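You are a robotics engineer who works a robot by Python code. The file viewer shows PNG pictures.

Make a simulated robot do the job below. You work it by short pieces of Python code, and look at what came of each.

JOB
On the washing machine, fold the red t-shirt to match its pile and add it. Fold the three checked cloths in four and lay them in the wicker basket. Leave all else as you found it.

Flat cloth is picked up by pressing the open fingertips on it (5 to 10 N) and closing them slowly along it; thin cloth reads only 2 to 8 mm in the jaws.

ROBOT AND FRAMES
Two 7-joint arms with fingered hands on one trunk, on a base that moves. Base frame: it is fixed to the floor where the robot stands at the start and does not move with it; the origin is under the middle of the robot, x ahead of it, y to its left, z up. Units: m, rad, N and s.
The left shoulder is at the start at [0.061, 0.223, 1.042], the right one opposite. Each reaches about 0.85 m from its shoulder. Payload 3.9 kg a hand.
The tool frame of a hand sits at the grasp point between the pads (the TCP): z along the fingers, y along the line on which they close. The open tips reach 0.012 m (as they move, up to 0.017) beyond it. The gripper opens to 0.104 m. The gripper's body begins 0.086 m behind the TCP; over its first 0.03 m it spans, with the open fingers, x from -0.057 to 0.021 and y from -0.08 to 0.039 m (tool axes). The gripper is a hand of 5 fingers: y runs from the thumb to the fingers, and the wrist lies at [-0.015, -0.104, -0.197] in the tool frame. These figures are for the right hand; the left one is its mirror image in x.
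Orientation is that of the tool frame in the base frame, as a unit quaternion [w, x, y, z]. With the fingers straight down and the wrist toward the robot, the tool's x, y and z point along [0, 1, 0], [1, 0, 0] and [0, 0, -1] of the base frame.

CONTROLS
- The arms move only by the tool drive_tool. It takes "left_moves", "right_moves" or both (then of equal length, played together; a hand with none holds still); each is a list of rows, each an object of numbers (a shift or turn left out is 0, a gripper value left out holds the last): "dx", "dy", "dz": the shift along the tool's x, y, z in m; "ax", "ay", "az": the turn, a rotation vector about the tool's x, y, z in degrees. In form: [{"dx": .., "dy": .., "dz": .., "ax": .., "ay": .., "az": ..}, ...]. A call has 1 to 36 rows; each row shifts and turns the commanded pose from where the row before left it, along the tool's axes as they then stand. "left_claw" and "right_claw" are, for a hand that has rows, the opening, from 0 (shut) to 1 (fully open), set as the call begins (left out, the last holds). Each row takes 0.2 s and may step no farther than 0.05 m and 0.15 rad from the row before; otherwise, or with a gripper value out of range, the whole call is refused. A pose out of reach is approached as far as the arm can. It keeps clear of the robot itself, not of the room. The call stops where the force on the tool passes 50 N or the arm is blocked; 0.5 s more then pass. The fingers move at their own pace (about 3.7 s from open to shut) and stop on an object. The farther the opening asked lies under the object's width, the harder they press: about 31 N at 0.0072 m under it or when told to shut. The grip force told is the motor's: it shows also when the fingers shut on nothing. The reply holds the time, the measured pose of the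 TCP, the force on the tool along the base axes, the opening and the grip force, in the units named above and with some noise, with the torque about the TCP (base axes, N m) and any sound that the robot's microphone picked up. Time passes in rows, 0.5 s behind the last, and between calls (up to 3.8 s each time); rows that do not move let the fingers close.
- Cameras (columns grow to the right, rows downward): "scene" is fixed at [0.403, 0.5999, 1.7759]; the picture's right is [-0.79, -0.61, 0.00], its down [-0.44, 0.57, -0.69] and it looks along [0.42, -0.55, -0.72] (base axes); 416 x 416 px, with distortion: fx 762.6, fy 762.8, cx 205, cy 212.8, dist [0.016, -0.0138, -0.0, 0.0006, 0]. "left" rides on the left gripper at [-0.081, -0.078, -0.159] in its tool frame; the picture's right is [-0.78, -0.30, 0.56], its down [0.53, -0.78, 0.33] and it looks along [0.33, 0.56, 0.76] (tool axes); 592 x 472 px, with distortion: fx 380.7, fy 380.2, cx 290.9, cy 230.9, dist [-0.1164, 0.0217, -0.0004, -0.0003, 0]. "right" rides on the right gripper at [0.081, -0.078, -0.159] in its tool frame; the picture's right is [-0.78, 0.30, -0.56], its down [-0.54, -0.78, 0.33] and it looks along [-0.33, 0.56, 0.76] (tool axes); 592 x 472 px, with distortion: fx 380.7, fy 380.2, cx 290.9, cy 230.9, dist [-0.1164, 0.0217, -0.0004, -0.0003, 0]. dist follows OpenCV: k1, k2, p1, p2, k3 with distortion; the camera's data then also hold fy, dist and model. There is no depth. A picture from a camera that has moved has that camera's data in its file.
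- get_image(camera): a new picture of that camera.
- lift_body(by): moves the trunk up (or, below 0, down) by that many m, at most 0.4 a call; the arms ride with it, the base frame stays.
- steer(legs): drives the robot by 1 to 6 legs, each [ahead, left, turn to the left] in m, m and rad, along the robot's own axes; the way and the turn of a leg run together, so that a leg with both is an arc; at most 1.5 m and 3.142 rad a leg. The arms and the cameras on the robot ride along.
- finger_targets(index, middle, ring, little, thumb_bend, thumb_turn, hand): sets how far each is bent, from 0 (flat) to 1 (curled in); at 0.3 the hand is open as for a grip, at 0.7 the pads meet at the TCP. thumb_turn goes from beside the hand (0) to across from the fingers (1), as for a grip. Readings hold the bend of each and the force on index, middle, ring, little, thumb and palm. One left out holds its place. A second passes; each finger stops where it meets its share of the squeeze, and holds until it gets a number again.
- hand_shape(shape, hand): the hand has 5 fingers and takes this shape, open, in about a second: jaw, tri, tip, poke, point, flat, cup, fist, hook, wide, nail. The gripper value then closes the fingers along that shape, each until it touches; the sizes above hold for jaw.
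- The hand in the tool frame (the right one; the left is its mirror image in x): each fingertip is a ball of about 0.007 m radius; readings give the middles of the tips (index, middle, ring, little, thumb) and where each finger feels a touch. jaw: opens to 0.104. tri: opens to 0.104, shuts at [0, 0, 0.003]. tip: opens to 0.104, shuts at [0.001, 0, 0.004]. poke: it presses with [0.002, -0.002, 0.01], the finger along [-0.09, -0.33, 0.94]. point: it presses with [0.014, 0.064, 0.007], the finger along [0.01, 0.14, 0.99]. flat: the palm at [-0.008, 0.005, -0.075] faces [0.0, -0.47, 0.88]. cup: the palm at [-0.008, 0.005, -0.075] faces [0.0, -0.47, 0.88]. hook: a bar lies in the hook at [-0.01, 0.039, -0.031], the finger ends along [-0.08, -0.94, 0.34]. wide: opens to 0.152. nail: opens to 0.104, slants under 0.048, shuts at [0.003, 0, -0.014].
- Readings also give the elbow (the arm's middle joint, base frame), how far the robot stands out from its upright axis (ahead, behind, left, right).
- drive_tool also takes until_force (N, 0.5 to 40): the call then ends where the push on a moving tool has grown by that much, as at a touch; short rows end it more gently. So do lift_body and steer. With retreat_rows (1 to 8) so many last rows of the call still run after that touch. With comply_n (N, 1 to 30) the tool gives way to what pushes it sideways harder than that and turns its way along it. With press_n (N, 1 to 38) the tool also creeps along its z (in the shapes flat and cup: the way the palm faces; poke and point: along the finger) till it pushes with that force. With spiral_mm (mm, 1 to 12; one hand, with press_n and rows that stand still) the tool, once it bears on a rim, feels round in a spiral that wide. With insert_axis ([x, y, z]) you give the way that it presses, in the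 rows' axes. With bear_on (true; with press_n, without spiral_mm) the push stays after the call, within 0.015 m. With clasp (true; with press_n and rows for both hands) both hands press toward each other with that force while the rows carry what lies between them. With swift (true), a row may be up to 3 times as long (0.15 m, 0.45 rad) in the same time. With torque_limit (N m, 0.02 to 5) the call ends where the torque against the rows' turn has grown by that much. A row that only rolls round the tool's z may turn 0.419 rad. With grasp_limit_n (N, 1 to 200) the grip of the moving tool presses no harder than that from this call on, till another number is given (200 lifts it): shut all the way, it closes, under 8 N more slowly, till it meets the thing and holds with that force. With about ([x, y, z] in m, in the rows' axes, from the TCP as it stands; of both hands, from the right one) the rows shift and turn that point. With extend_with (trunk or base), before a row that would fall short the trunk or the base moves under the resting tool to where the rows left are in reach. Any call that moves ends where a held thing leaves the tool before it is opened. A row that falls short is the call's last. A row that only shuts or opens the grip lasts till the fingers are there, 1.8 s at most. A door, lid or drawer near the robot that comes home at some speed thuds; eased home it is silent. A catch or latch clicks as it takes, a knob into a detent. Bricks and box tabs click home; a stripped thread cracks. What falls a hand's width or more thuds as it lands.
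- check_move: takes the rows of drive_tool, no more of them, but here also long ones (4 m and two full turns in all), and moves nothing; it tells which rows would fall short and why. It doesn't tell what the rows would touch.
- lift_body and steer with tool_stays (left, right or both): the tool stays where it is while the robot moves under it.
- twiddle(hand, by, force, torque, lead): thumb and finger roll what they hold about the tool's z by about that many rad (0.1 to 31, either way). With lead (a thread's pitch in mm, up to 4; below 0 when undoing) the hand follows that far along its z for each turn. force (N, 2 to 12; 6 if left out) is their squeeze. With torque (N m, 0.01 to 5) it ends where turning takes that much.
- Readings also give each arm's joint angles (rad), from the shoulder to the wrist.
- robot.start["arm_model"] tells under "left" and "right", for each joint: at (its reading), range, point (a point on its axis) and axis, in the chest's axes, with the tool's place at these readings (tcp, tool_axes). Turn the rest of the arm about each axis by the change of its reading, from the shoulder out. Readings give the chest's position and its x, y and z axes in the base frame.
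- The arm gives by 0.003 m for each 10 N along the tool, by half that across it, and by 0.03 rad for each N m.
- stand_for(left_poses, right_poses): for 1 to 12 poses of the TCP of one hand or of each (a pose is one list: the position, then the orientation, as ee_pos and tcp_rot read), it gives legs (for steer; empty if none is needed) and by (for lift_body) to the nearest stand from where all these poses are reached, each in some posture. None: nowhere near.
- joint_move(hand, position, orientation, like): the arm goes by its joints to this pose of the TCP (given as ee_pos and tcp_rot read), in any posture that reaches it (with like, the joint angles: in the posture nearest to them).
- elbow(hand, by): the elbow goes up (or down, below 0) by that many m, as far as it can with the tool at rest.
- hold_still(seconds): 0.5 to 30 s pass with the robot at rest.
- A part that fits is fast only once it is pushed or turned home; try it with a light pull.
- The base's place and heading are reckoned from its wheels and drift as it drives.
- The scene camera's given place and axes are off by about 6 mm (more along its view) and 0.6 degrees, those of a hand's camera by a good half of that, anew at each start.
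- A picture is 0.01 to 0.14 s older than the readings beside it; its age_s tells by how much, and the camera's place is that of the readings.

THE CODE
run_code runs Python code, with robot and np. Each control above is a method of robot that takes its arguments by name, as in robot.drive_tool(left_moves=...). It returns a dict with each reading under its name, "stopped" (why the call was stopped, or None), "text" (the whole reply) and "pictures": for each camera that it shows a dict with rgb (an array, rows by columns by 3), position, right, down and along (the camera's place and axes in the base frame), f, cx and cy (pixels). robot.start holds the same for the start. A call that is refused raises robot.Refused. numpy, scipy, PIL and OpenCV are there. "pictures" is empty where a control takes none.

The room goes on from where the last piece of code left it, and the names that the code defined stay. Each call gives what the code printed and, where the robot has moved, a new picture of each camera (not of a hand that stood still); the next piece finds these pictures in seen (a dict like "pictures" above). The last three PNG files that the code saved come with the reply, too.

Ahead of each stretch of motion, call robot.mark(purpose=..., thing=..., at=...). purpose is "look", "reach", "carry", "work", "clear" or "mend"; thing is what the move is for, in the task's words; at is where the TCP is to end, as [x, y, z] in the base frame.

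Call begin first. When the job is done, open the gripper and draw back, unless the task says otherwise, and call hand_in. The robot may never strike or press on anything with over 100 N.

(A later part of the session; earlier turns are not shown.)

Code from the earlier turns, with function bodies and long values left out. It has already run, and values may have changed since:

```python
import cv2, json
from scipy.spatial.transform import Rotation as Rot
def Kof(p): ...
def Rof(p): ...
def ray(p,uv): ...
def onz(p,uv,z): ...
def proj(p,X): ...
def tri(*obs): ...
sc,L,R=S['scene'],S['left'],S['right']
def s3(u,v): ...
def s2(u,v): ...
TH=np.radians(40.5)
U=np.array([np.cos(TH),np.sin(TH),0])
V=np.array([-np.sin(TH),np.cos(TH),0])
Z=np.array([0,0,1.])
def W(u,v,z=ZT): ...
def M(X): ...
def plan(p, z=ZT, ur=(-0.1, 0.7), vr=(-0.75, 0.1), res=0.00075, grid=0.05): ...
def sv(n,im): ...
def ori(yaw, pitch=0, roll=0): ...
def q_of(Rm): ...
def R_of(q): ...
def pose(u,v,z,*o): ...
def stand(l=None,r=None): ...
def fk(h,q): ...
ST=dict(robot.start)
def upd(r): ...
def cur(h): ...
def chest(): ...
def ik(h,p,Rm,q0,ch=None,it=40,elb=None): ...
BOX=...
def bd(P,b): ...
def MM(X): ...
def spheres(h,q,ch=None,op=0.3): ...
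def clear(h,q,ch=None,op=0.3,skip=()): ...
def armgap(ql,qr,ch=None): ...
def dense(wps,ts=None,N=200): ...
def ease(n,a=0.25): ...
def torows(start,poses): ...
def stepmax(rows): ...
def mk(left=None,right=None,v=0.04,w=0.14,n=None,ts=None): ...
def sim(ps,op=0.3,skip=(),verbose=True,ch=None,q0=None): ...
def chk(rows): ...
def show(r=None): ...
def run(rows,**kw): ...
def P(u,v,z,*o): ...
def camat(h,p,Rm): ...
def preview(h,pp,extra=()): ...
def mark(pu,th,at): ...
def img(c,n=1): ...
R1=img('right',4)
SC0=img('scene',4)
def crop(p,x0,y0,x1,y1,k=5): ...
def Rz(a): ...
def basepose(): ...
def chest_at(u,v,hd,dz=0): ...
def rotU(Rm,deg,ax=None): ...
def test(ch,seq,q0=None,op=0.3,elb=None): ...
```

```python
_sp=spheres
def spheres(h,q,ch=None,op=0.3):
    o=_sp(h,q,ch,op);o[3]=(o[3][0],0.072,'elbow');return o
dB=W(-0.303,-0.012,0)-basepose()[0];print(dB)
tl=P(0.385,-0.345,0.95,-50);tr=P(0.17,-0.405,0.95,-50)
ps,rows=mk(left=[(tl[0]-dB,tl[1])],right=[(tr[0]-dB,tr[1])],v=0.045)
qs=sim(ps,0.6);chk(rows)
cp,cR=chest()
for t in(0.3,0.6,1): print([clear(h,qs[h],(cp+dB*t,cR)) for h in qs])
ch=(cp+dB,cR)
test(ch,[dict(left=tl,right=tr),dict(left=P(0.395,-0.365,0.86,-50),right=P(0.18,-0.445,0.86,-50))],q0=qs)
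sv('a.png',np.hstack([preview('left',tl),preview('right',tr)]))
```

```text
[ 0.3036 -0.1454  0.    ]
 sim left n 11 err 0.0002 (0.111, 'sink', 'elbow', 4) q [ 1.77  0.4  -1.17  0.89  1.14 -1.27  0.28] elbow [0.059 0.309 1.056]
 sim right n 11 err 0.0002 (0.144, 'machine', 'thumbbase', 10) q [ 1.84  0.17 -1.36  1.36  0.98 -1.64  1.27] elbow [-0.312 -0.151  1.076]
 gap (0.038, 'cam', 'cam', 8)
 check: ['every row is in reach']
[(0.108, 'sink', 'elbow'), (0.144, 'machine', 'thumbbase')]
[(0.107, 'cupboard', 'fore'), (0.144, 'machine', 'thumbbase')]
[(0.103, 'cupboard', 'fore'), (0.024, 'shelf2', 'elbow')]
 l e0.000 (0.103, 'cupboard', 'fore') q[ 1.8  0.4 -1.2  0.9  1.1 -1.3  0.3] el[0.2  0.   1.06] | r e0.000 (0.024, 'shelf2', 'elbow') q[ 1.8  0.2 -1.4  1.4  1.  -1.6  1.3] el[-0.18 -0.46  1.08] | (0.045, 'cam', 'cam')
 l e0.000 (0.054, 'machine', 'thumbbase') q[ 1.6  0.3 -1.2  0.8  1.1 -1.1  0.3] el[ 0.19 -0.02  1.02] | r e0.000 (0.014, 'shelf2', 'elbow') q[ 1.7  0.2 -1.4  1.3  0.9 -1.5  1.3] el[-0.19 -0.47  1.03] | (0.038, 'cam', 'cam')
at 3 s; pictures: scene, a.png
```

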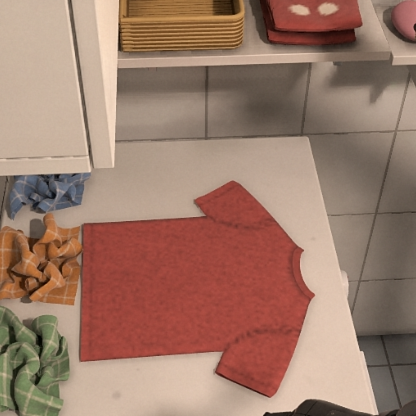

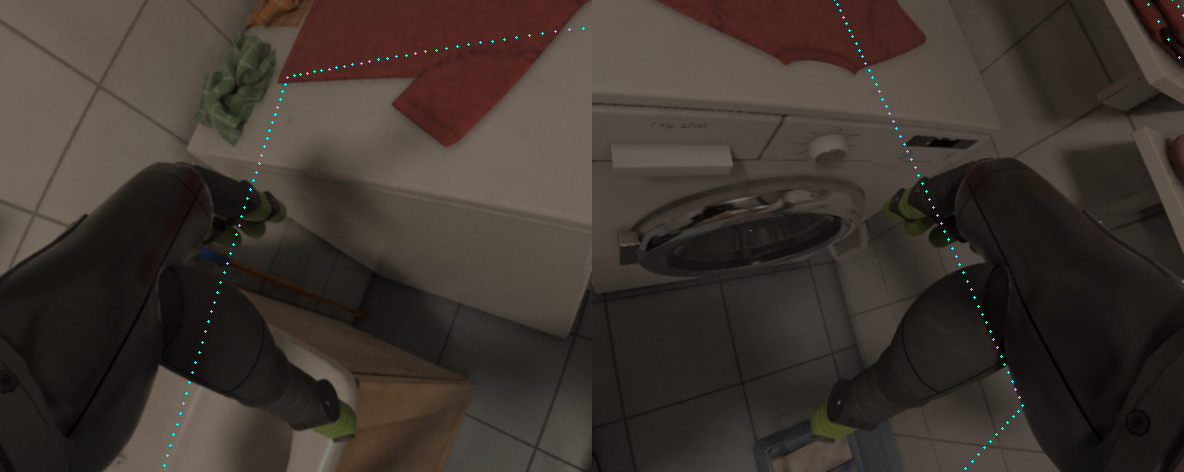

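```python
def c4(u,v,x0=100,y0=0,k=4): return ((u+.5)/k-.5+x0,(v+.5)/k-.5+y0)
def triM(*o): X,e=tri(*o);return np.round(M(X),4),e
print('shelf1 top corner',triM((R,s2(1143,152)),(R1,c4(812,1150))),triM((R,s2(1143,152)),(R1,c4(812,1150)),(sc,s3(1171,152))))
print('shelf1 bot corner',triM((R,s2(1118,168)),(R1,c4(783,1192))))
print('shelf2 bot corner',triM((R,s2(1082,267)),(R1,(304.5,319))))
print('machine corner',triM((R,s2(818,259)),(R1,c4(420,1180))))
print('print1',triM((sc,s3(898,29)),(R1,c4(738,648))))
print('pile corner',triM((sc,s3(827,84)),(R1,c4(572,548))))
print('basket bottom near corner',triM((sc,s3(715,143)),(R1,c4(400,485))))
print('basket rim near corner',triM((sc,s3(722,50)),(R1,c4(490,345))))
for z in(1.15,1.16,1.17): print(z,M(onz(R1,c4(815,388),z)),M(onz(R1,c4(553,72),z)),M(onz(R1,c4(490,345),z)))
for z in(1.08,1.09): print(z,M(onz(R1,c4(62,73),z)),M(onz(R1,c4(118,92),z)),M(onz(R1,c4(730,497),z)),M(onz(R1,c4(812,1150),z)))
sv('a.png',crop(R1,260,260,460,472,5))
for hd in(-41,-44):
  ch=chest_at(-0.303,-0.012,hd)
  for el in(0.98,0.93):
    test(ch,[dict(right=tr),dict(right=P(0.18,-0.445,0.86,-50))],q0=qs,elb={'right':el})
```

```text
shelf1 top corner (array([-0.0843, -0.5084,  1.097 ]), [0.0017, 0.0017]) (array([-0.0837, -0.5055,  1.0951]), [0.004, 0.0026, 0.0058])
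shelf1 bot corner (array([-0.0879, -0.5025,  1.0846]), [0.0005, 0.0005])
shelf2 bot corner (array([-0.1153, -0.5536,  1.0351]), [0.0008, 0.0008])
machine corner (array([ 0.0078, -0.6043,  0.8404]), [0.0015, 0.0015])
print1 (array([ 0.0549, -0.5702,  1.1307]), [0.0039, 0.0039])
pile corner (array([ 0.0974, -0.5277,  1.128 ]), [0.0056, 0.0056])
basket bottom near corner (array([ 0.1548, -0.5238,  1.0952]), [0.0043, 0.0043])
basket rim near corner (array([ 0.1531, -0.5185,  1.1534]), [0.004, 0.004])
1.15 [ 0.1631 -0.7214  1.15  ] [ 0.3508 -0.7174  1.15  ] [ 0.1617 -0.5327  1.15  ]
1.16 [ 0.1501 -0.6942  1.16  ] [ 0.3283 -0.6904  1.16  ] [ 0.1487 -0.515   1.16  ]
1.17 [ 0.1371 -0.667   1.17  ] [ 0.3058 -0.6634  1.17  ] [ 0.1358 -0.4973  1.17  ]
1.08 [ 0.3773 -0.5276  1.08  ] [ 0.373  -0.5488  1.08  ] [ 0.1715 -0.746   1.08  ] [-0.082  -0.5292  1.08  ]
1.09 [ 0.3597 -0.5147  1.09  ] [ 0.3556 -0.5351  1.09  ] [ 0.1616 -0.7249  1.09  ] [-0.0825 -0.5162  1.09  ]
 r e0.000 (0.044, 'shelf1', 'knuck') q[ 1.5 -0.  -0.9  1.4  0.5 -1.9  1. ] el[-0.15 -0.42  0.98] | (0.045, 'cam', 'cam')
 r e0.000 (0.036, 'shelf2', 'elbow') q[ 1.5  0.2 -1.2  1.3  0.7 -1.6  1.1] el[-0.18 -0.45  0.98] | (0.064, 'cam', 'cam')
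 r e0.000 (0.044, 'shelf1', 'knuck') q[ 1.3 -0.2 -0.5  1.4 -0.1 -2.   0.6] el[-0.12 -0.35  0.93] | (0.045, 'cam', 'cam')
 r e0.000 (0.054, 'machine', 'thumbbase') q[ 1.4  0.1 -0.9  1.3  0.4 -1.7  0.9] el[-0.17 -0.42  0.93] | (0.064, 'cam', 'cam')
 r e0.000 (0.044, 'shelf1', 'knuck') q[ 1.5 -0.1 -0.8  1.3  0.4 -1.9  0.9] el[-0.15 -0.4   0.98] | (0.045, 'fore', 'cam')
 r e0.000 (0.048, 'shelf2', 'elbow') q[ 1.5  0.1 -1.2  1.2  0.6 -1.6  1.1] el[-0.18 -0.44  0.98] | (0.059, 'cam', 'cam')
 r e0.000 (0.044, 'shelf1', 'knuck') q[ 1.3 -0.4 -0.4  1.3 -0.2 -1.9  0.5] el[-0.12 -0.32  0.93] | (0.045, 'fore', 'cam')
 r e0.000 (0.054, 'machine', 'thumbbase') q[ 1.4 -0.  -0.8  1.2  0.3 -1.7  0.9] el[-0.17 -0.41  0.93] | (0.059, 'cam', 'cam')
at 3 s; pictures: a.png
```

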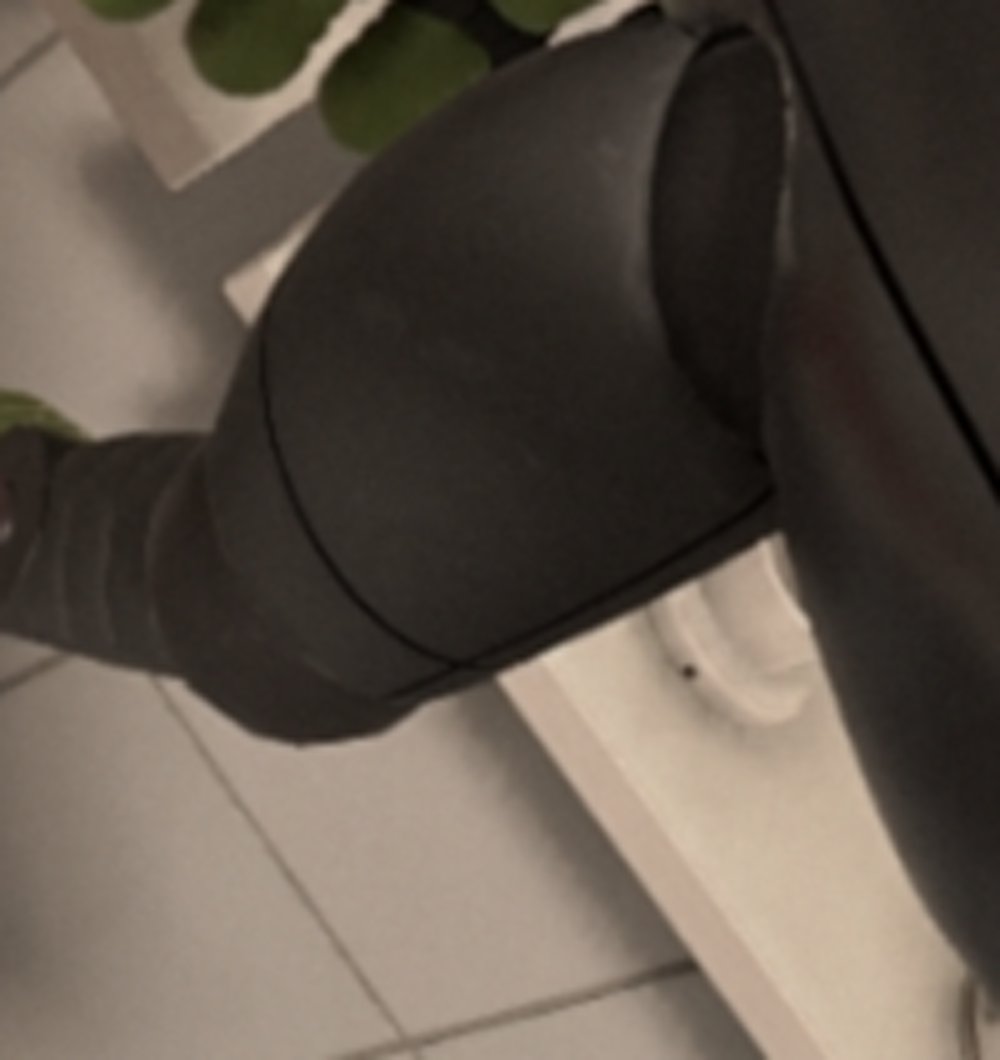

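```python
BOX['shelf1']=([-0.088,-0.72,1.075],[0.36,-0.502,1.097]);BOX['basket']=([0.142,-0.70,1.095],[0.34,-0.512,1.163])
def before(pp,u,v,hd):
    b,t=basepose();b2=W(u,v,0);D=Rz(t-(TH+np.radians(hd)));return b+D@(pp[0]-b2),D@pp[1]
def leg(u,v,hd):
    b,t=basepose();d=Rz(-t)@(W(u,v,0)-b);th=TH+np.radians(hd)-t
    A=np.eye(2) if abs(th)<1e-4 else np.array([[np.sin(th),-(1-np.cos(th))],[1-np.cos(th),np.sin(th)]])/th
    x=np.linalg.solve(A,d[:2]);return [float(x[0]),float(x[1]),float(th)]
GOAL=(-0.305,-0.01,-43)
tl=P(0.385,-0.345,0.95,-50);tr=P(0.17,-0.395,0.95,-50)
ps,rows=mk(left=[before(tl,*GOAL)],right=[before(tr,*GOAL)],v=0.045)
qs=sim(ps,0.6)
if chk(rows):
    mark('reach','red t-shirt',W(0.18,-0.445,0.86))
    r=run(rows,left_claw=0.4,right_claw=0.4);show(r)
    r=upd(robot.elbow(hand='right',by=-0.08));show(r)
    ch=chest_at(*GOAL);print([clear(h,ST[h+'_joint angles'],ch) for h in('left','right')],leg(*GOAL))
```

```text
sim left n 12 err 0.0002 (0.109, 'sink', 'elbow', 6) q [ 1.76  0.47 -1.17  0.94  1.14 -1.29  0.31] elbow [0.067 0.331 1.053]
 sim right n 12 err 0.0001 (0.144, 'machine', 'thumbbase', 11) q [ 1.85  0.09 -1.37  1.31  0.98 -1.63  1.26] elbow [-0.295 -0.132  1.078]
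 gap (0.041, 'cam', 'cam', 9)
 check: ['every row is in reach']
t 6.5 stopped None
  left M [ 0.2625 -0.0098  0.9517] F [0.0, -0.2, -0.1] w 0.0425 g 0.1 ff [0.0, 0.0, 0.0, 0.0, 0.0, 0.0] elb [0.067 0.332 1.051] q [ 1.75  0.47 -1.14  0.97  1.11 -1.31  0.32] (0.112, 'sink', 'elbow')
  right M [ 0.0515 -0.0701  0.9496] F [-0.1, 0.1, 0.3] w 0.0422 g 0.0 ff [0.0, 0.1, 0.1, 0.0, 0.0, 0.0] elb [-0.297 -0.134  1.081] q [ 1.86  0.1  -1.38  1.32  0.99 -1.63  1.27] (0.146, 'machine', 'thumbbase')
  > left joints allow a turn about the tool's z of: [0.698, -1.222]
  > right joints allow a turn about the tool's z of: [1.047, -1.92]
t 7.8 stopped None
  left M [ 0.2625 -0.0096  0.9518] F [-0.2, 0.1, 0.0] w 0.0425 g 0.0 ff [0.0, 0.0, 0.1, 0.0, 0.0, 0.1] elb [0.067 0.332 1.052] q [ 1.75  0.47 -1.14  0.97  1.11 -1.31  0.32] (0.114, 'sink', 'elbow')
  right M [ 0.0514 -0.0695  0.9498] F [0.1, 0.3, 0.1] w 0.0422 g 0.0 ff [0.1, 0.0, 0.0, 0.0, 0.1, 0.0] elb [-0.277 -0.109  1.004] q [ 1.6  -0.01 -0.98  1.32  0.58 -1.84  1.06] (0.145, 'machine', 'thumbbase')
[(0.099, 'cupboard', 'fore'), (0.056, 'shelf1', 'elbow')] [0.30395857150494465, -0.13844842115069247, -0.0426332312998583]
at 8 s; pictures: scene, right, left
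```

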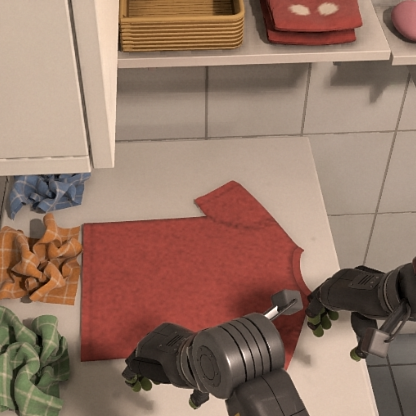

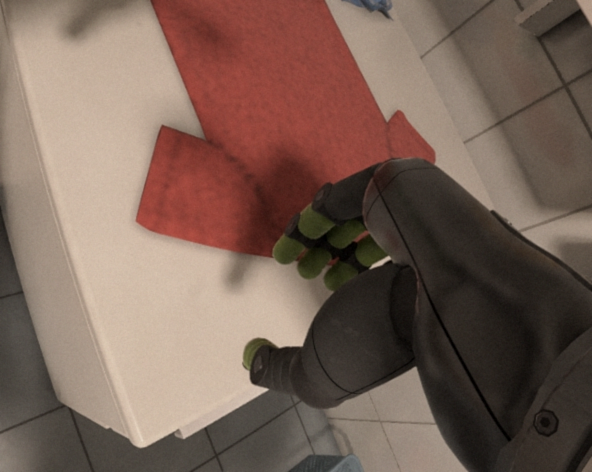

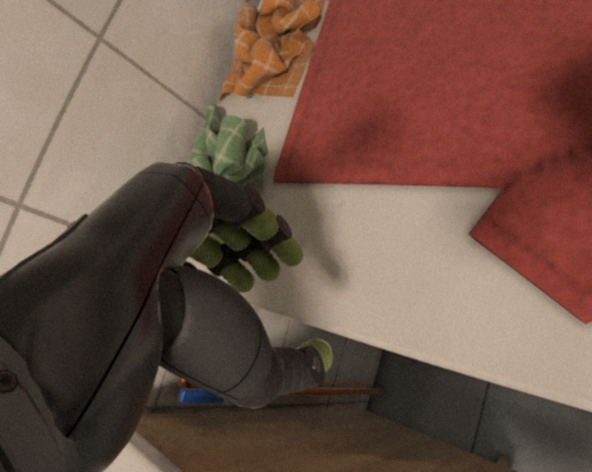

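```python
R2=img('right',3);L2=img('left',3);SC2=img('scene',3);ST2=dict(ST)
mark('reach','red t-shirt',W(0.18,-0.445,0.86))
r=upd(robot.steer(legs=[leg(*GOAL)]));show(r);print(ST['robot x, y, heading'],M(basepose()[0]),ST['stands out'],ST['chest position'])
```

```text
t 10.7 stopped None
  left M [ 0.3812 -0.3422  0.9516] F [-0.1, 0.1, 0.2] w 0.0425 g 0.0 ff [0.0, 0.0, 0.0, 0.0, 0.0, 0.0] elb [0.199 0.007 1.052] q [ 1.75  0.47 -1.14  0.97  1.11 -1.31  0.32] (0.099, 'cupboard', 'fore')
  right M [ 0.1679 -0.3937  0.9497] F [-0.2, 0.1, -0.1] w 0.0422 g 0.0 ff [0.1, 0.0, 0.1, 0.1, 0.0, 0.1] elb [-0.162 -0.421  1.005] q [ 1.6  -0.01 -0.98  1.32  0.58 -1.84  1.06] (0.058, 'shelf1', 'elbow')
[0.2965, -0.1495, -0.043] [-0.3106 -0.0103  0.    ] [0.8, 0.42, 0.43, 0.29] [0.3228, -0.1458, 1.0493]
at 11 s; pictures: scene, right, left
```

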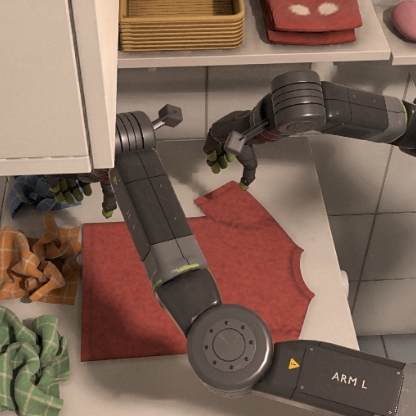

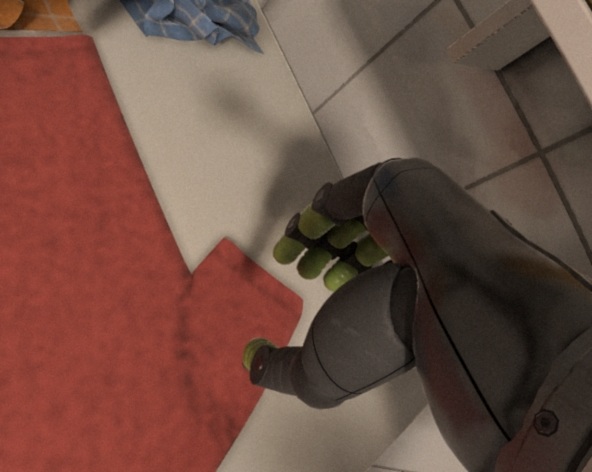

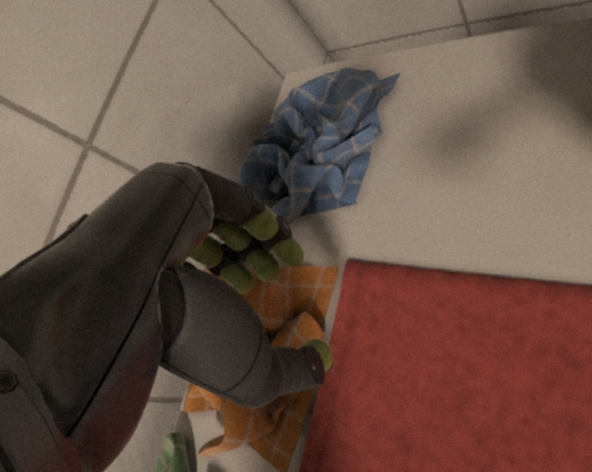

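```python
R3=img('right',3);L3=img('left',3);SC3=img('scene',3);ST3=dict(ST)
def redness(rgb):
    a=rgb.astype(float)+1;return (a[...,0]-a[...,1])/(a[...,0]+a[...,1])
from scipy import ndimage as ndi
def outline(p,thr=None):
    a=p['rgb'].astype(float);rd=ndi.gaussian_filter(redness(p['rgb']),0.7)
    m=(rd>0.3)&((a[...,1]-a[...,2])/(a[...,1]+a[...,2]+1)<0.17)&(a[...,0]>70)
    m=ndi.binary_opening(m,iterations=2);lab,n=ndi.label(m);m=lab==(np.argmax(np.bincount(lab.ravel())[1:])+1);m=ndi.binary_fill_holes(m)
    c=max(cv2.findContours(m.astype('u1'),cv2.RETR_EXTERNAL,cv2.CHAIN_APPROX_NONE)[0],key=len)[:,0].astype(float)
    sm=ndi.gaussian_filter(m.astype(float),2);gy,gx=np.gradient(sm);out=[]
    G=a[...,1]
    for x,y in c[::2]:
        n=-np.array([gx[int(y),int(x)],gy[int(y),int(x)]]);n/=np.linalg.norm(n)+1e-9
        t=np.linspace(-5,7,49);X=x+n[0]*t;Y=y+n[1]*t
        if X.min()<1 or Y.min()<1 or X.max()>G.shape[1]-2 or Y.max()>G.shape[0]-2: continue
        g=ndi.map_coordinates(G,[Y,X],order=1);r_=ndi.map_coordinates(rd,[Y,X],order=1)
        if g[-8:].min()<g[:6].mean()+40 or r_[-8:].max()>0.14: continue
        mid=(g[-8:].mean()+g[:6].mean())/2;i=np.argmax(g>mid)
        if i>0: tt=t[i-1]+(t[i]-t[i-1])*(mid-g[i-1])/(g[i]-g[i-1]);out.append((x+n[0]*tt,y+n[1]*tt))
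    return np.array(out)
def onzN(p,uv,z):
    u=cv2.undistortPointsIter(np.array(uv,float)[:,None],Kof(p),np.array(p['dist']),None,None,(3,60,1e-9))[:,0]
    d=np.c_[u,np.ones(len(u))]@Rof(p);o=np.array(p['position']);return o+d*((z-o[2])/d[:,2])[:,None]
PICS={'sc':SC0,'R0':R,'R1':R1,'R2':R2,'L0':L,'L2':L2,'R3':R3,'L3':L3}
OUT={k:outline(p) for k,p in PICS.items() if k!='R1'}
def drawpts(sets,res=0.0005):
    im=np.zeros((900,1000,3),'u1');cols=[(255,255,255),(255,0,0),(255,128,0),(0,255,0),(0,255,255),(255,0,255),(80,120,255),(255,255,0)]
    for j,((k,X),c) in enumerate(zip(sets.items(),cols)):
        cv2.putText(im,k,(5,20+20*j),0,0.6,c,1)
        for u,v,_ in X: cv2.circle(im,(int((-0.01-v)/res),int((0.46-u)/res)),1,c,-1)
    return im
sv('a.png',drawpts({k:MM(onzN(PICS[k],o,0.849)) for k,o in OUT.items()}))
```

```text
at 11 s; pictures: a.png
```

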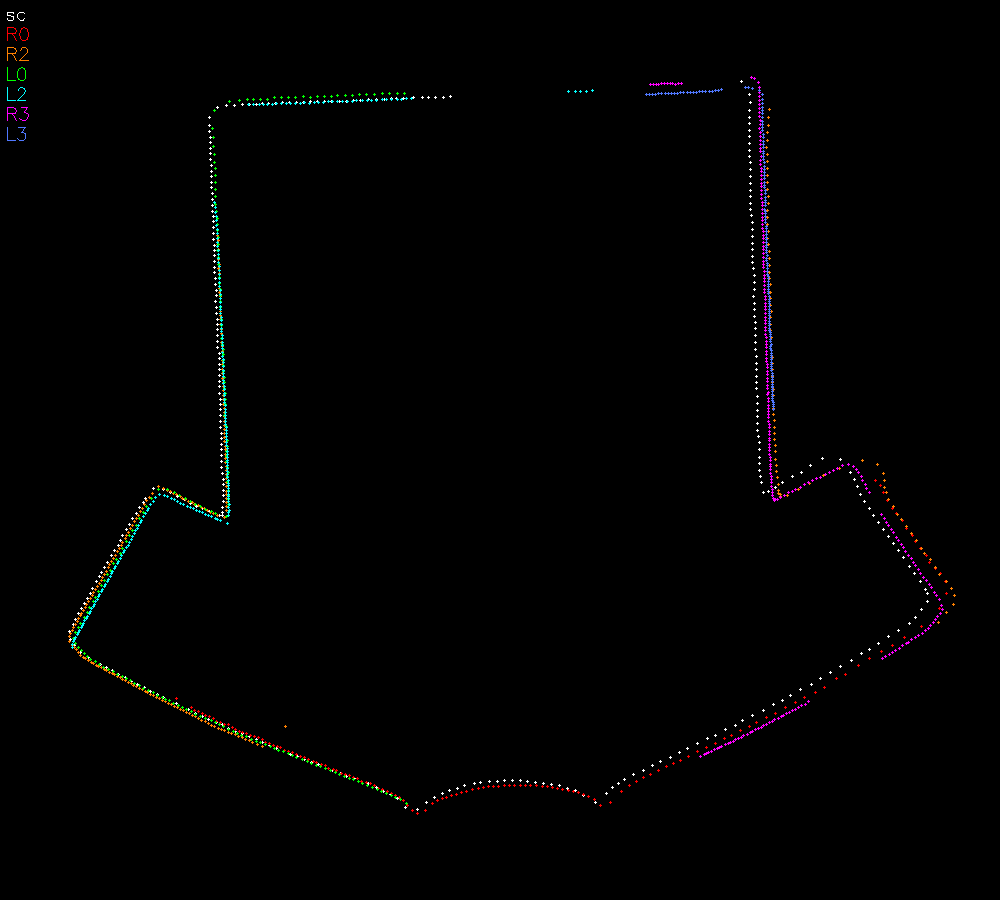

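```python
from scipy.optimize import least_squares
from scipy.spatial import cKDTree
def adj(p,x):
    q=dict(p);D=Rot.from_rotvec(x[:3]).as_matrix();q['position']=np.array(p['position'])+x[3:6]
    for k in('right','down','along'): q[k]=D@p[k]
    return q
ref=[]
for k in('R0','R2','L0','L2','R3','L3'):
    X=onzN(PICS[k],OUT[k],0.849);d=np.linalg.norm(X-PICS[k]['position'],axis=1);ref.append(X[d<(0.62 if k=='R0' else 0.45)])
ref=np.vstack(ref);tree=cKDTree(ref[:,:2])
def res(x):
    q=adj(SC0,x);X=onzN(q,OUT['sc'],0.849)[:,:2];d,i=tree.query(X,k=6);c=ref[i][...,:2];m=c.mean(1)
    n=np.linalg.svd(c-m[:,None])[2][:,1];e=np.abs(((X-m)*n).sum(1))*(d[:,0]<0.009)
    e2=(proj(q,W(-0.085,-0.506,1.097))[0]-s3(1171,152))/1.5
    return np.r_[e/0.004,e2,x[:3]/0.01,x[3:]/0.008]
XS=least_squares(res,np.zeros(6),x_scale=0.01,loss='soft_l1').x;print(XS)
def scene(n=3): return adj(img('scene',n),XS)
sets={k:MM(onzN(PICS[k],o,0.849)) for k,o in OUT.items()};sets['sc']=MM(onzN(adj(SC0,XS),OUT['sc'],0.849));sv('a.png',drawpts(sets))
def d2(yaw): return np.array([np.cos(np.radians(yaw)),np.sin(np.radians(yaw))])
cL=np.array([0.416,-0.390]);yL=-48;gL=0.038
pl=cL-d2(yL)*(0.007+gL/2)
cR_=np.array([0.190,-0.460]);yR=-55;gR=0.044
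pr=cR_-d2(yR)*(0.007+gR/2)
print(pl,pr)
ps,rows=mk(left=[P(*pl,0.866,yL,-1.5)],right=[P(*pr,0.866,yR,-1.5)],v=0.012)
sim(ps,0.25);chk(rows)
```

```text
[-0.0082 -0.0031 -0.0042 -0.0017  0.0089 -0.001 ]
[ 0.3986 -0.3707] [ 0.1734 -0.4362]
 sim left n 10 err 0.0002 (0.059, 'machine', 'thumbbase', 9) q [ 1.63  0.39 -1.17  0.82  1.05 -1.1   0.32] elbow [ 0.19  -0.018  1.014]
 sim right n 10 err 0.0002 (0.059, 'machine', 'thumbbase', 9) q [ 1.46  0.05 -1.05  1.28  0.48 -1.69  1.12] elbow [-0.178 -0.428  0.96 ]
 gap (0.043, 'cam', 'cam', 9)
 check: ['every row is in reach']
at 11 s; pictures: scene, a.png
```

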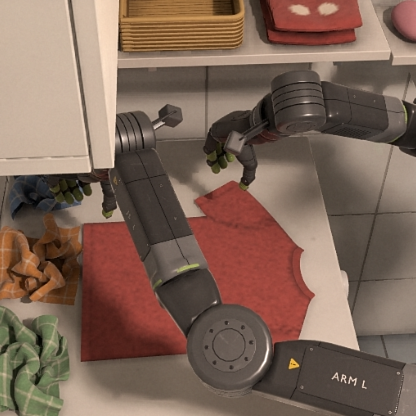

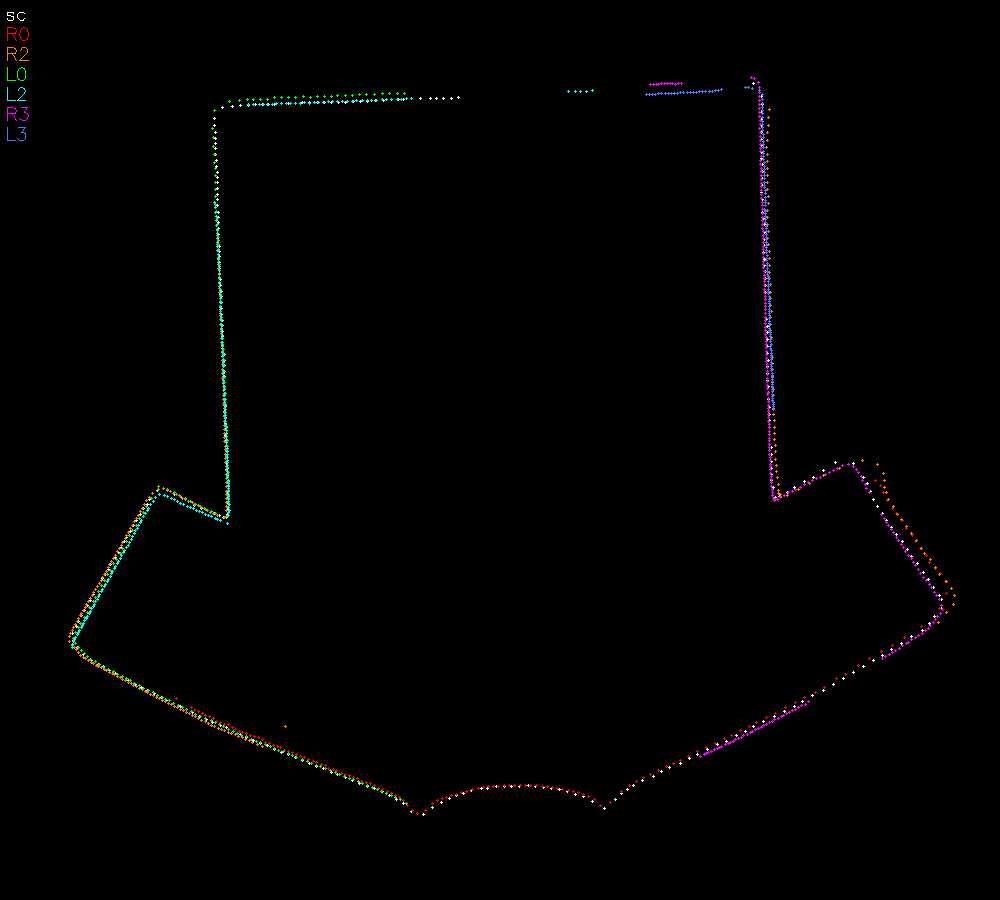

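```python
mark('reach','red t-shirt',W(*pl,0.86))
r=upd(robot.hand_shape(shape='tip',hand='left'));print(ST['left_fingertips'],ST['left_bend'])
ps,rows=mk(left=[P(*pl,0.870,yL,-1.5)],right=[P(*pr,0.870,yR,-1.5)],n=13)
r=run(rows,left_claw=(gL-0.015)/0.104,right_claw=(gR-0.015)/0.104);show(r)
print(ST['left_fingertips'],ST['right_fingertips'])
def tips(h): p,Rm=cur(h);return MM(p+np.array(ST[h+'_fingertips'])@Rm.T)
print(tips('left'),tips('right'))
def view(c,x0=150,y0=150,x1=450,y1=420,k=3,n=2): return crop(img(c,n),x0,y0,x1,y1,k)
sv('a.png',np.hstack([view('left',k=2),view('right',k=2)]))
```

```text
[[-0.0011, 0.0581, 0.0031], [0.0086, -0.0034, -0.0454], [0.0255, -0.0062, -0.0512], [0.0373, -0.0094, -0.0573], [0.0004, -0.0592, 0.0019]] [0.31, 0.91, 0.93, 0.93, 0.31, 0.97]
t 14.6 stopped None
  left M [ 0.3993 -0.3707  0.8696] F [0.0, -0.2, 0.0] w 0.0201 g 0.1 ff [0.0, 0.1, 0.0, 0.1, 0.0, 0.1] elb [ 0.189 -0.018  1.016] q [ 1.63  0.39 -1.15  0.82  1.04 -1.12  0.3 ] (0.064, 'machine', 'thumbbase')
  right M [ 0.1735 -0.4359  0.8704] F [-0.1, 0.2, 0.2] w 0.0272 g 0.1 ff [0.1, 0.0, 0.0, 0.0, 0.1, 0.1] elb [-0.183 -0.438  0.981] q [ 1.53  0.08 -1.15  1.29  0.58 -1.66  1.19] (0.051, 'shelf2', 'elbow')
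  > left joints allow a turn about the tool's z of: [0.524, -1.047]
  > right joints allow a turn about the tool's z of: [1.047, -1.92]
[[-0.0019, 0.0177, 0.0037], [0.0096, -0.0022, -0.0476], [0.0248, -0.0072, -0.0561], [0.036, -0.0085, -0.0623], [0.0007, -0.0188, 0.0025]] [[0.0056, 0.0206, 0.0039], [-0.0108, 0.0213, 0.0048], [-0.0268, 0.0217, -0.0011], [-0.0423, 0.0239, -0.0119], [0.0001, -0.0234, 0.0029]]
[[ 0.4097 -0.3853  0.8663]
 [ 0.4043 -0.362   0.9171]
 [ 0.4122 -0.348   0.9255]
 [ 0.4197 -0.3395  0.9317]
 [ 0.3874 -0.3563  0.8667]] [[ 0.19   -0.4496  0.8671]
 [ 0.177  -0.4596  0.8662]
 [ 0.164  -0.469   0.8721]
 [ 0.1524 -0.4795  0.8829]
 [ 0.1601 -0.4168  0.8668]]
at 15 s; pictures: scene, right, left, a.png
```

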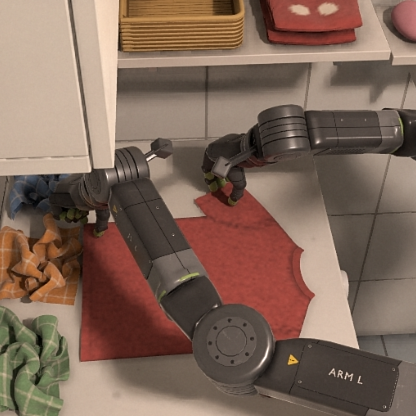

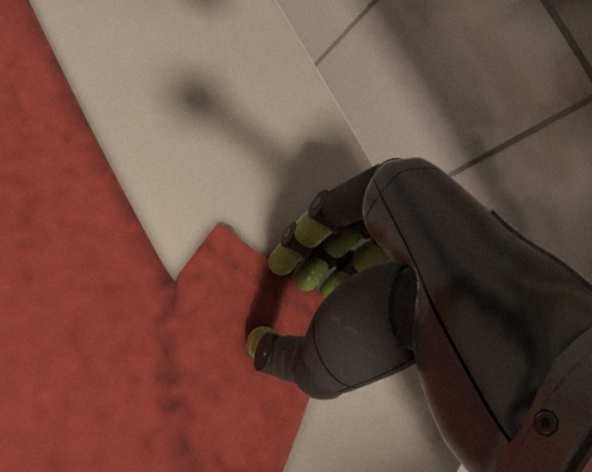

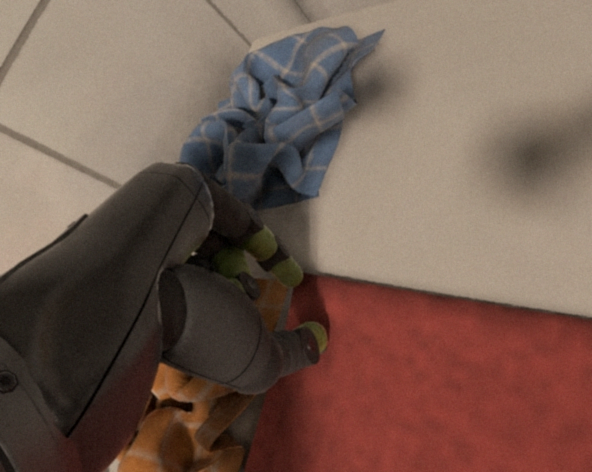

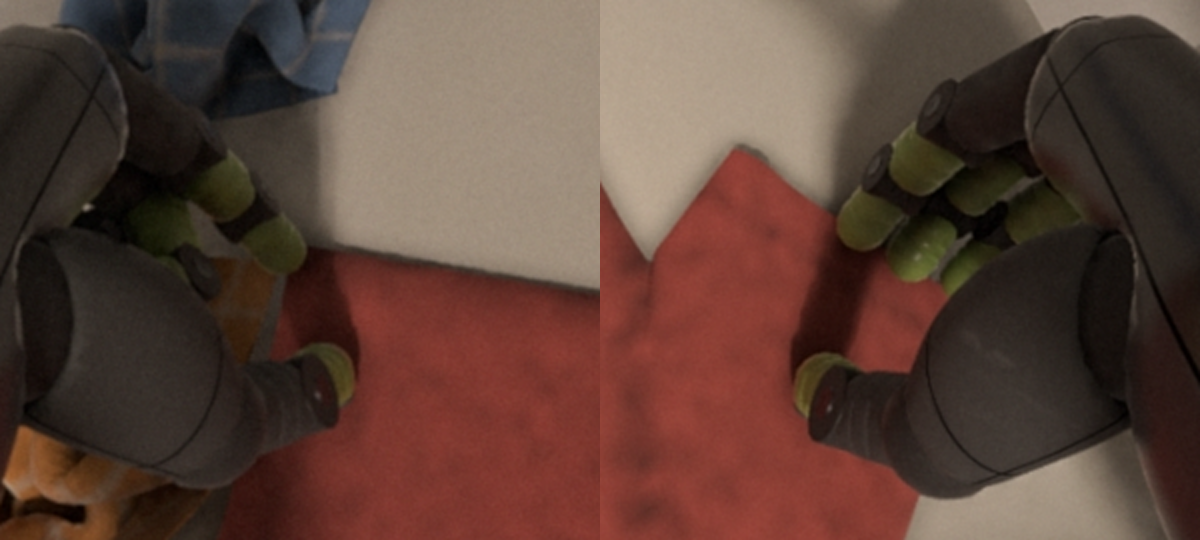

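```python
Z0={'dx':0,'dy':0,'dz':0,'ax':0,'ay':0,'az':0}
def still(n): return [dict(Z0) for i in range(n)]
mark('reach','red t-shirt',W(*pl,0.86))
r=run({'left':still(6),'right':still(6)},press_n=7);show(r)
print(tips('left')[[0,4]],tips('right')[[0,1,4]])
if min(ST['left_wrist_force'][2],ST['right_wrist_force'][2])>4:
    mark('work','red t-shirt',W(*pl,0.86))
    def comp(d,n,m): return [dict(Z0,dy=-d/n) for i in range(n)]+still(m-n)
    r=run({'left':comp(0.008,3,7),'right':comp(0.012,4,7)},press_n=7,left_claw=0,right_claw=0);show(r)
    print(tips('left')[[0,4]],tips('right')[[0,1,4]])
sv('a.png',np.hstack([view('left',200,210,400,400,k=3),view('right',180,210,380,400,k=3)]))
```

```text
t 16.3 stopped None
  left M [ 0.3981 -0.3706  0.8634] F [-1.0, 0.3, 7.4] w 0.0204 g 0.1 ff [0.0, 0.0, 0.0, 0.1, 0.0, 0.0] elb [ 0.187 -0.019  1.012] q [ 1.62  0.38 -1.15  0.81  1.03 -1.11  0.31] (0.058, 'machine', 'thumbbase')
  right M [ 0.1735 -0.436   0.8631] F [-1.2, 0.0, 7.7] w 0.0286 g 0.1 ff [0.0, 0.1, 0.1, 0.1, 0.1, 0.0] elb [-0.184 -0.437  0.976] q [ 1.52  0.08 -1.16  1.28  0.58 -1.64  1.18] (0.054, 'shelf2', 'elbow')
  > left joints allow a turn about the tool's z of: [0.524, -1.047]
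  > right joints allow a turn about the tool's z of: [1.047, -1.92]
[[ 0.4087 -0.385   0.8601]
 [ 0.3861 -0.3562  0.8605]] [[ 0.19   -0.4497  0.8597]
 [ 0.177  -0.4598  0.8588]
 [ 0.1601 -0.4169  0.8596]]
t 18.2 stopped None
  left M [ 0.3923 -0.3652  0.8628] F [-0.1, -0.5, 6.2] w 0.0 g 31.2 ff [0.0, 0.0, 0.0, 0.0, 0.1, 0.0] elb [ 0.192 -0.008  1.008] q [ 1.61  0.42 -1.15  0.89  1.02 -1.12  0.36] (0.057, 'machine', 'thumbbase')
  right M [ 0.1668 -0.4266  0.863 ] F [-0.8, -0.1, 6.4] w 0.0 g 30.9 ff [0.0, 0.0, 0.0, 0.0, 0.0, 0.1] elb [-0.187 -0.439  0.973] q [ 1.51  0.09 -1.16  1.33  0.57 -1.68  1.21] (0.054, 'shelf2', 'elbow')
  > left joints allow a turn about the tool's z of: [0.698, -1.047]
  > right joints allow a turn about the tool's z of: [1.047, -2.094]
[[ 0.3953 -0.3704  0.8577]
 [ 0.3878 -0.3596  0.8596]] [[ 0.1749 -0.4247  0.8591]
 [ 0.16   -0.4348  0.8596]
 [ 0.1618 -0.4194  0.8595]]
at 19 s; pictures: scene, right, left, a.png
```

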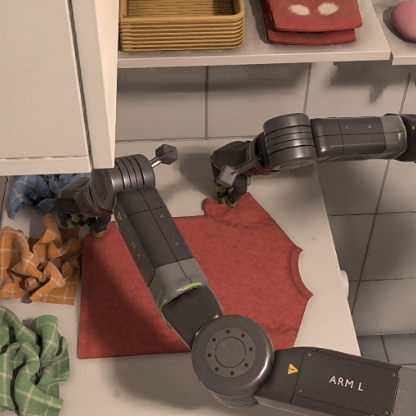

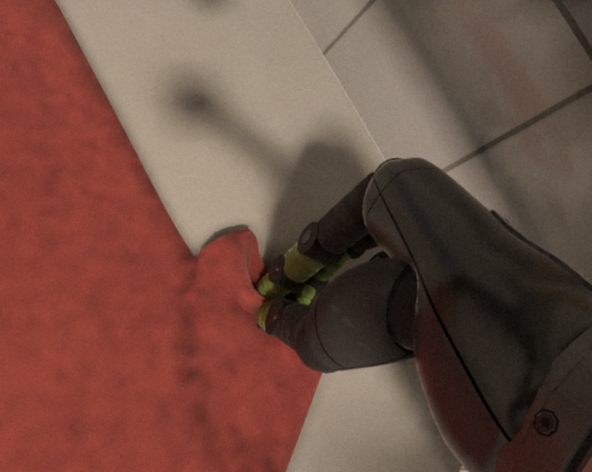

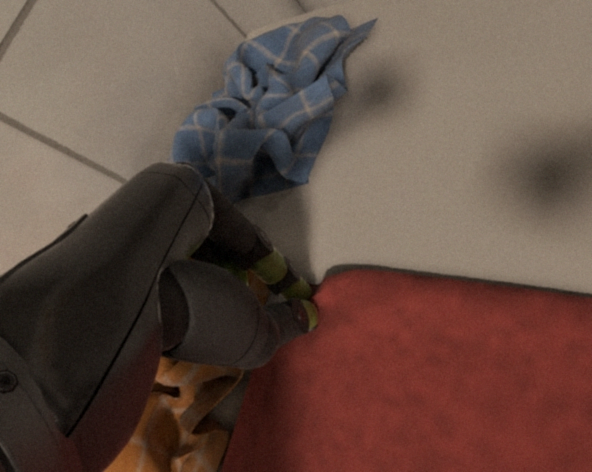

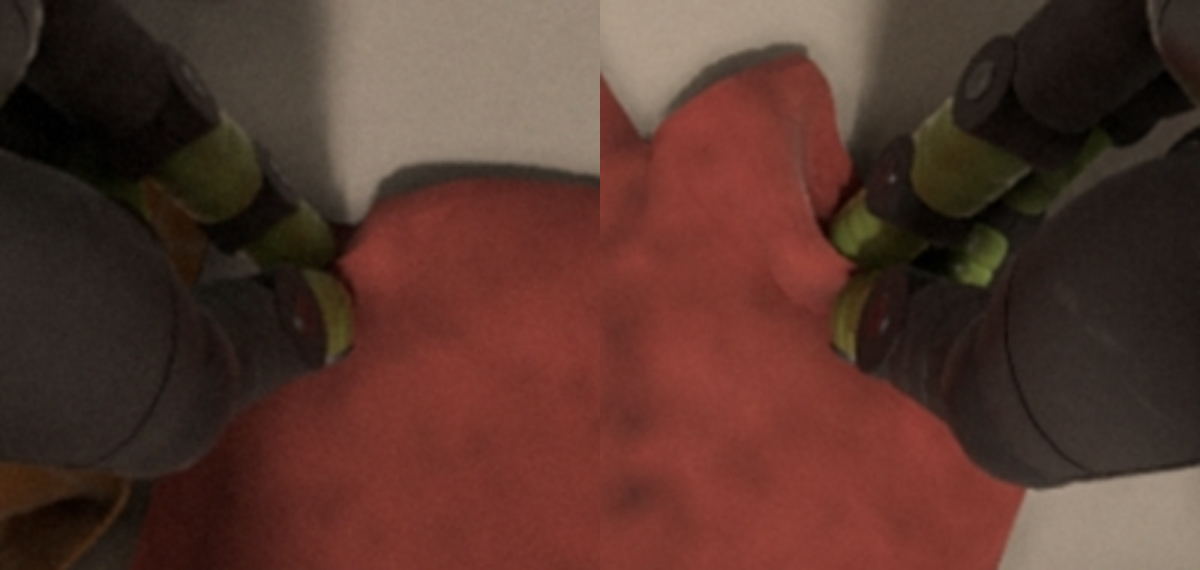

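```python
ang=np.radians(1.85);A_=np.cos(ang)*U+np.sin(ang)*V;E_=np.sin(ang)*U-np.cos(ang)*V;C0=W(0.056,-0.265,0)
def SH(s,x,z): return C0+s*A_+x*E_+z*Z
def toSH(p): d=p-C0;return np.array([d@A_,d@E_,p[2]])
sl,xl,_=toSH(cur('left')[0]);sr,xr,_=toSH(cur('right')[0]);print(sl,xl,sr,xr)
RL0=cur('left')[1];RR0=cur('right')[1]
xm=0.077
def arcL(a): 
    t=np.radians(a);return SH(sl,xm+(xl-xm+0.002)*np.cos(t),0.864+0.036*np.sin(t)),rotU(RL0,-a*0.22)
def arcR(a):
    t=np.radians(a);return SH(sr,xm+(xr-xm)*np.cos(t),0.864+0.078*np.sin(t)),rotU(Rz(np.radians(a*0.17))@RR0,-a*0.16)
ps,rows=mk(left=[arcL(a) for a in(30,60,90)],right=[arcR(a) for a in(30,60,90)],v=0.018)
sim(ps,0)
if chk(rows):
    mark('work','red t-shirt',arcR(180)[0])
    r=run(rows);show(r)
sv('a.png',crop(scene(),40,100,340,400,3))
```

```text
0.33291521125801254 0.11099807761057899 0.10557378352946623 0.16505402305921762
 sim left n 10 err 0.0002 (0.058, 'machine', 'thumbbase', 0) q [ 1.45  0.71 -1.02  1.29  1.05 -0.9   0.51] elbow [0.21  0.09  0.977]
 sim right n 10 err 0.0002 (0.047, 'shelf2', 'elbow', 3) q [ 1.66 -0.03 -1.24  1.5   0.56 -1.82  1.1 ] elbow [-0.156 -0.414  1.02 ]
 gap (0.048, 'cam', 'cam', 0)
 check: ['every row is in reach']
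t 22.9 stopped None
  left M [ 0.392  -0.331   0.8955] F [0.0, -0.3, -0.2] w 0.0 g 32.1 ff [0.1, 0.1, 0.1, 0.1, 0.1, 0.1] elb [0.209 0.09  0.975] q [ 1.44  0.71 -1.01  1.3   1.04 -0.91  0.52] (0.058, 'sink', 'elbow')
  right M [ 0.1643 -0.3389  0.9375] F [0.2, 0.4, -0.2] w 0.0 g 30.8 ff [0.0, 0.1, 0.0, 0.0, 0.0, 0.1] elb [-0.159 -0.418  1.031] q [ 1.7  -0.01 -1.29  1.51  0.62 -1.8   1.14] (0.045, 'shelf1', 'elbow')
  > left joints allow a turn about the tool's z of: [1.047, -1.745]
  > right joints allow a turn about the tool's z of: [1.047, -2.269]
at 23 s; pictures: scene, right, left, a.png
```

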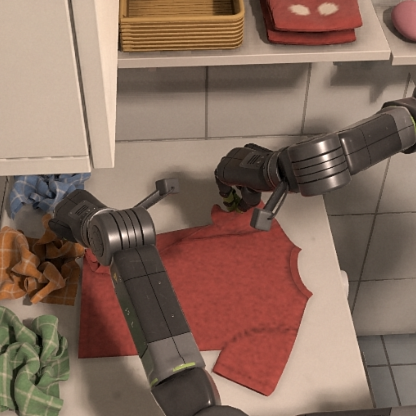

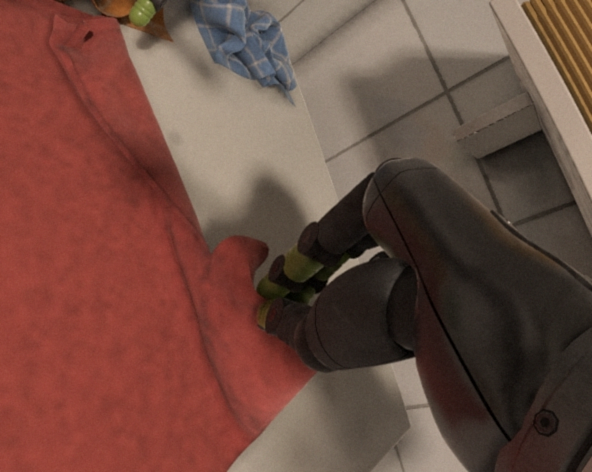

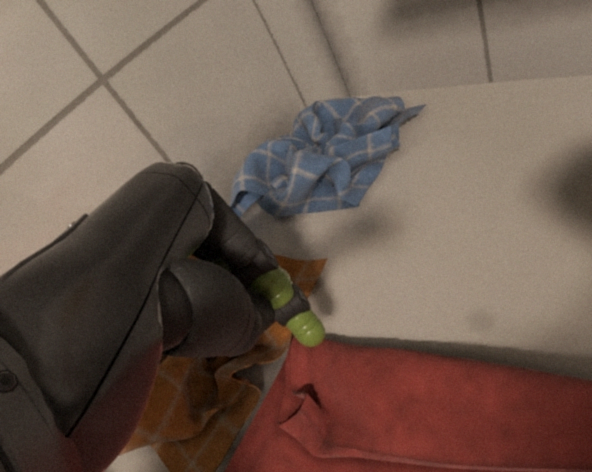

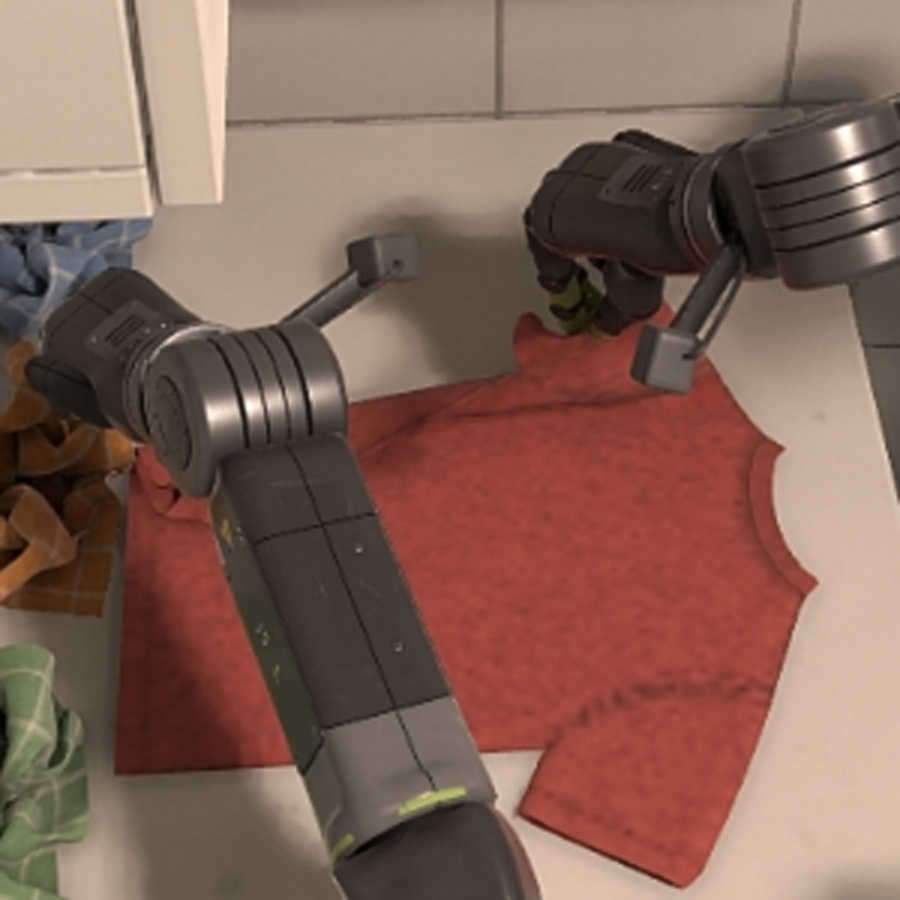

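```python
print(ST['left_fingertips'],ST['left_bend'],ST['right_fingertips'])
l=img('left',4);rr=img('right',4)
def bright(im,g=0.7): return (255*(im/255.)**g).astype('u1')
sv('a.png',np.hstack([bright(crop(l,220,272,420,472,3)),bright(crop(rr,20,0,220,200,3))]))
sv('b.png',np.hstack([bright(plan(l,z=0.853,ur=(0.0,0.46),vr=(-0.48,-0.2),res=0.0005)),bright(plan(rr,z=0.853,ur=(0.0,0.46),vr=(-0.48,-0.2),res=0.0005))]))
sv('c.png',bright(crop(rr,120,150,420,472,3)))
```

```text
[[-0.0074, -0.0231, -0.0105], [0.0092, -0.0002, -0.0596], [0.025, -0.0043, -0.0658], [0.0365, -0.0054, -0.0695], [0.0045, 0.0133, -0.0057]] [0.8, 1.0, 1.0, 1.0, 0.82, 1.0] [[0.0062, 0.0036, 0.0041], [-0.0083, 0.0032, 0.004], [-0.0272, -0.0002, 0.0007], [-0.0416, 0.0025, -0.013], [0.0002, -0.0082, 0.0036]]
at 23 s; pictures: a.png, b.png, c.png
```

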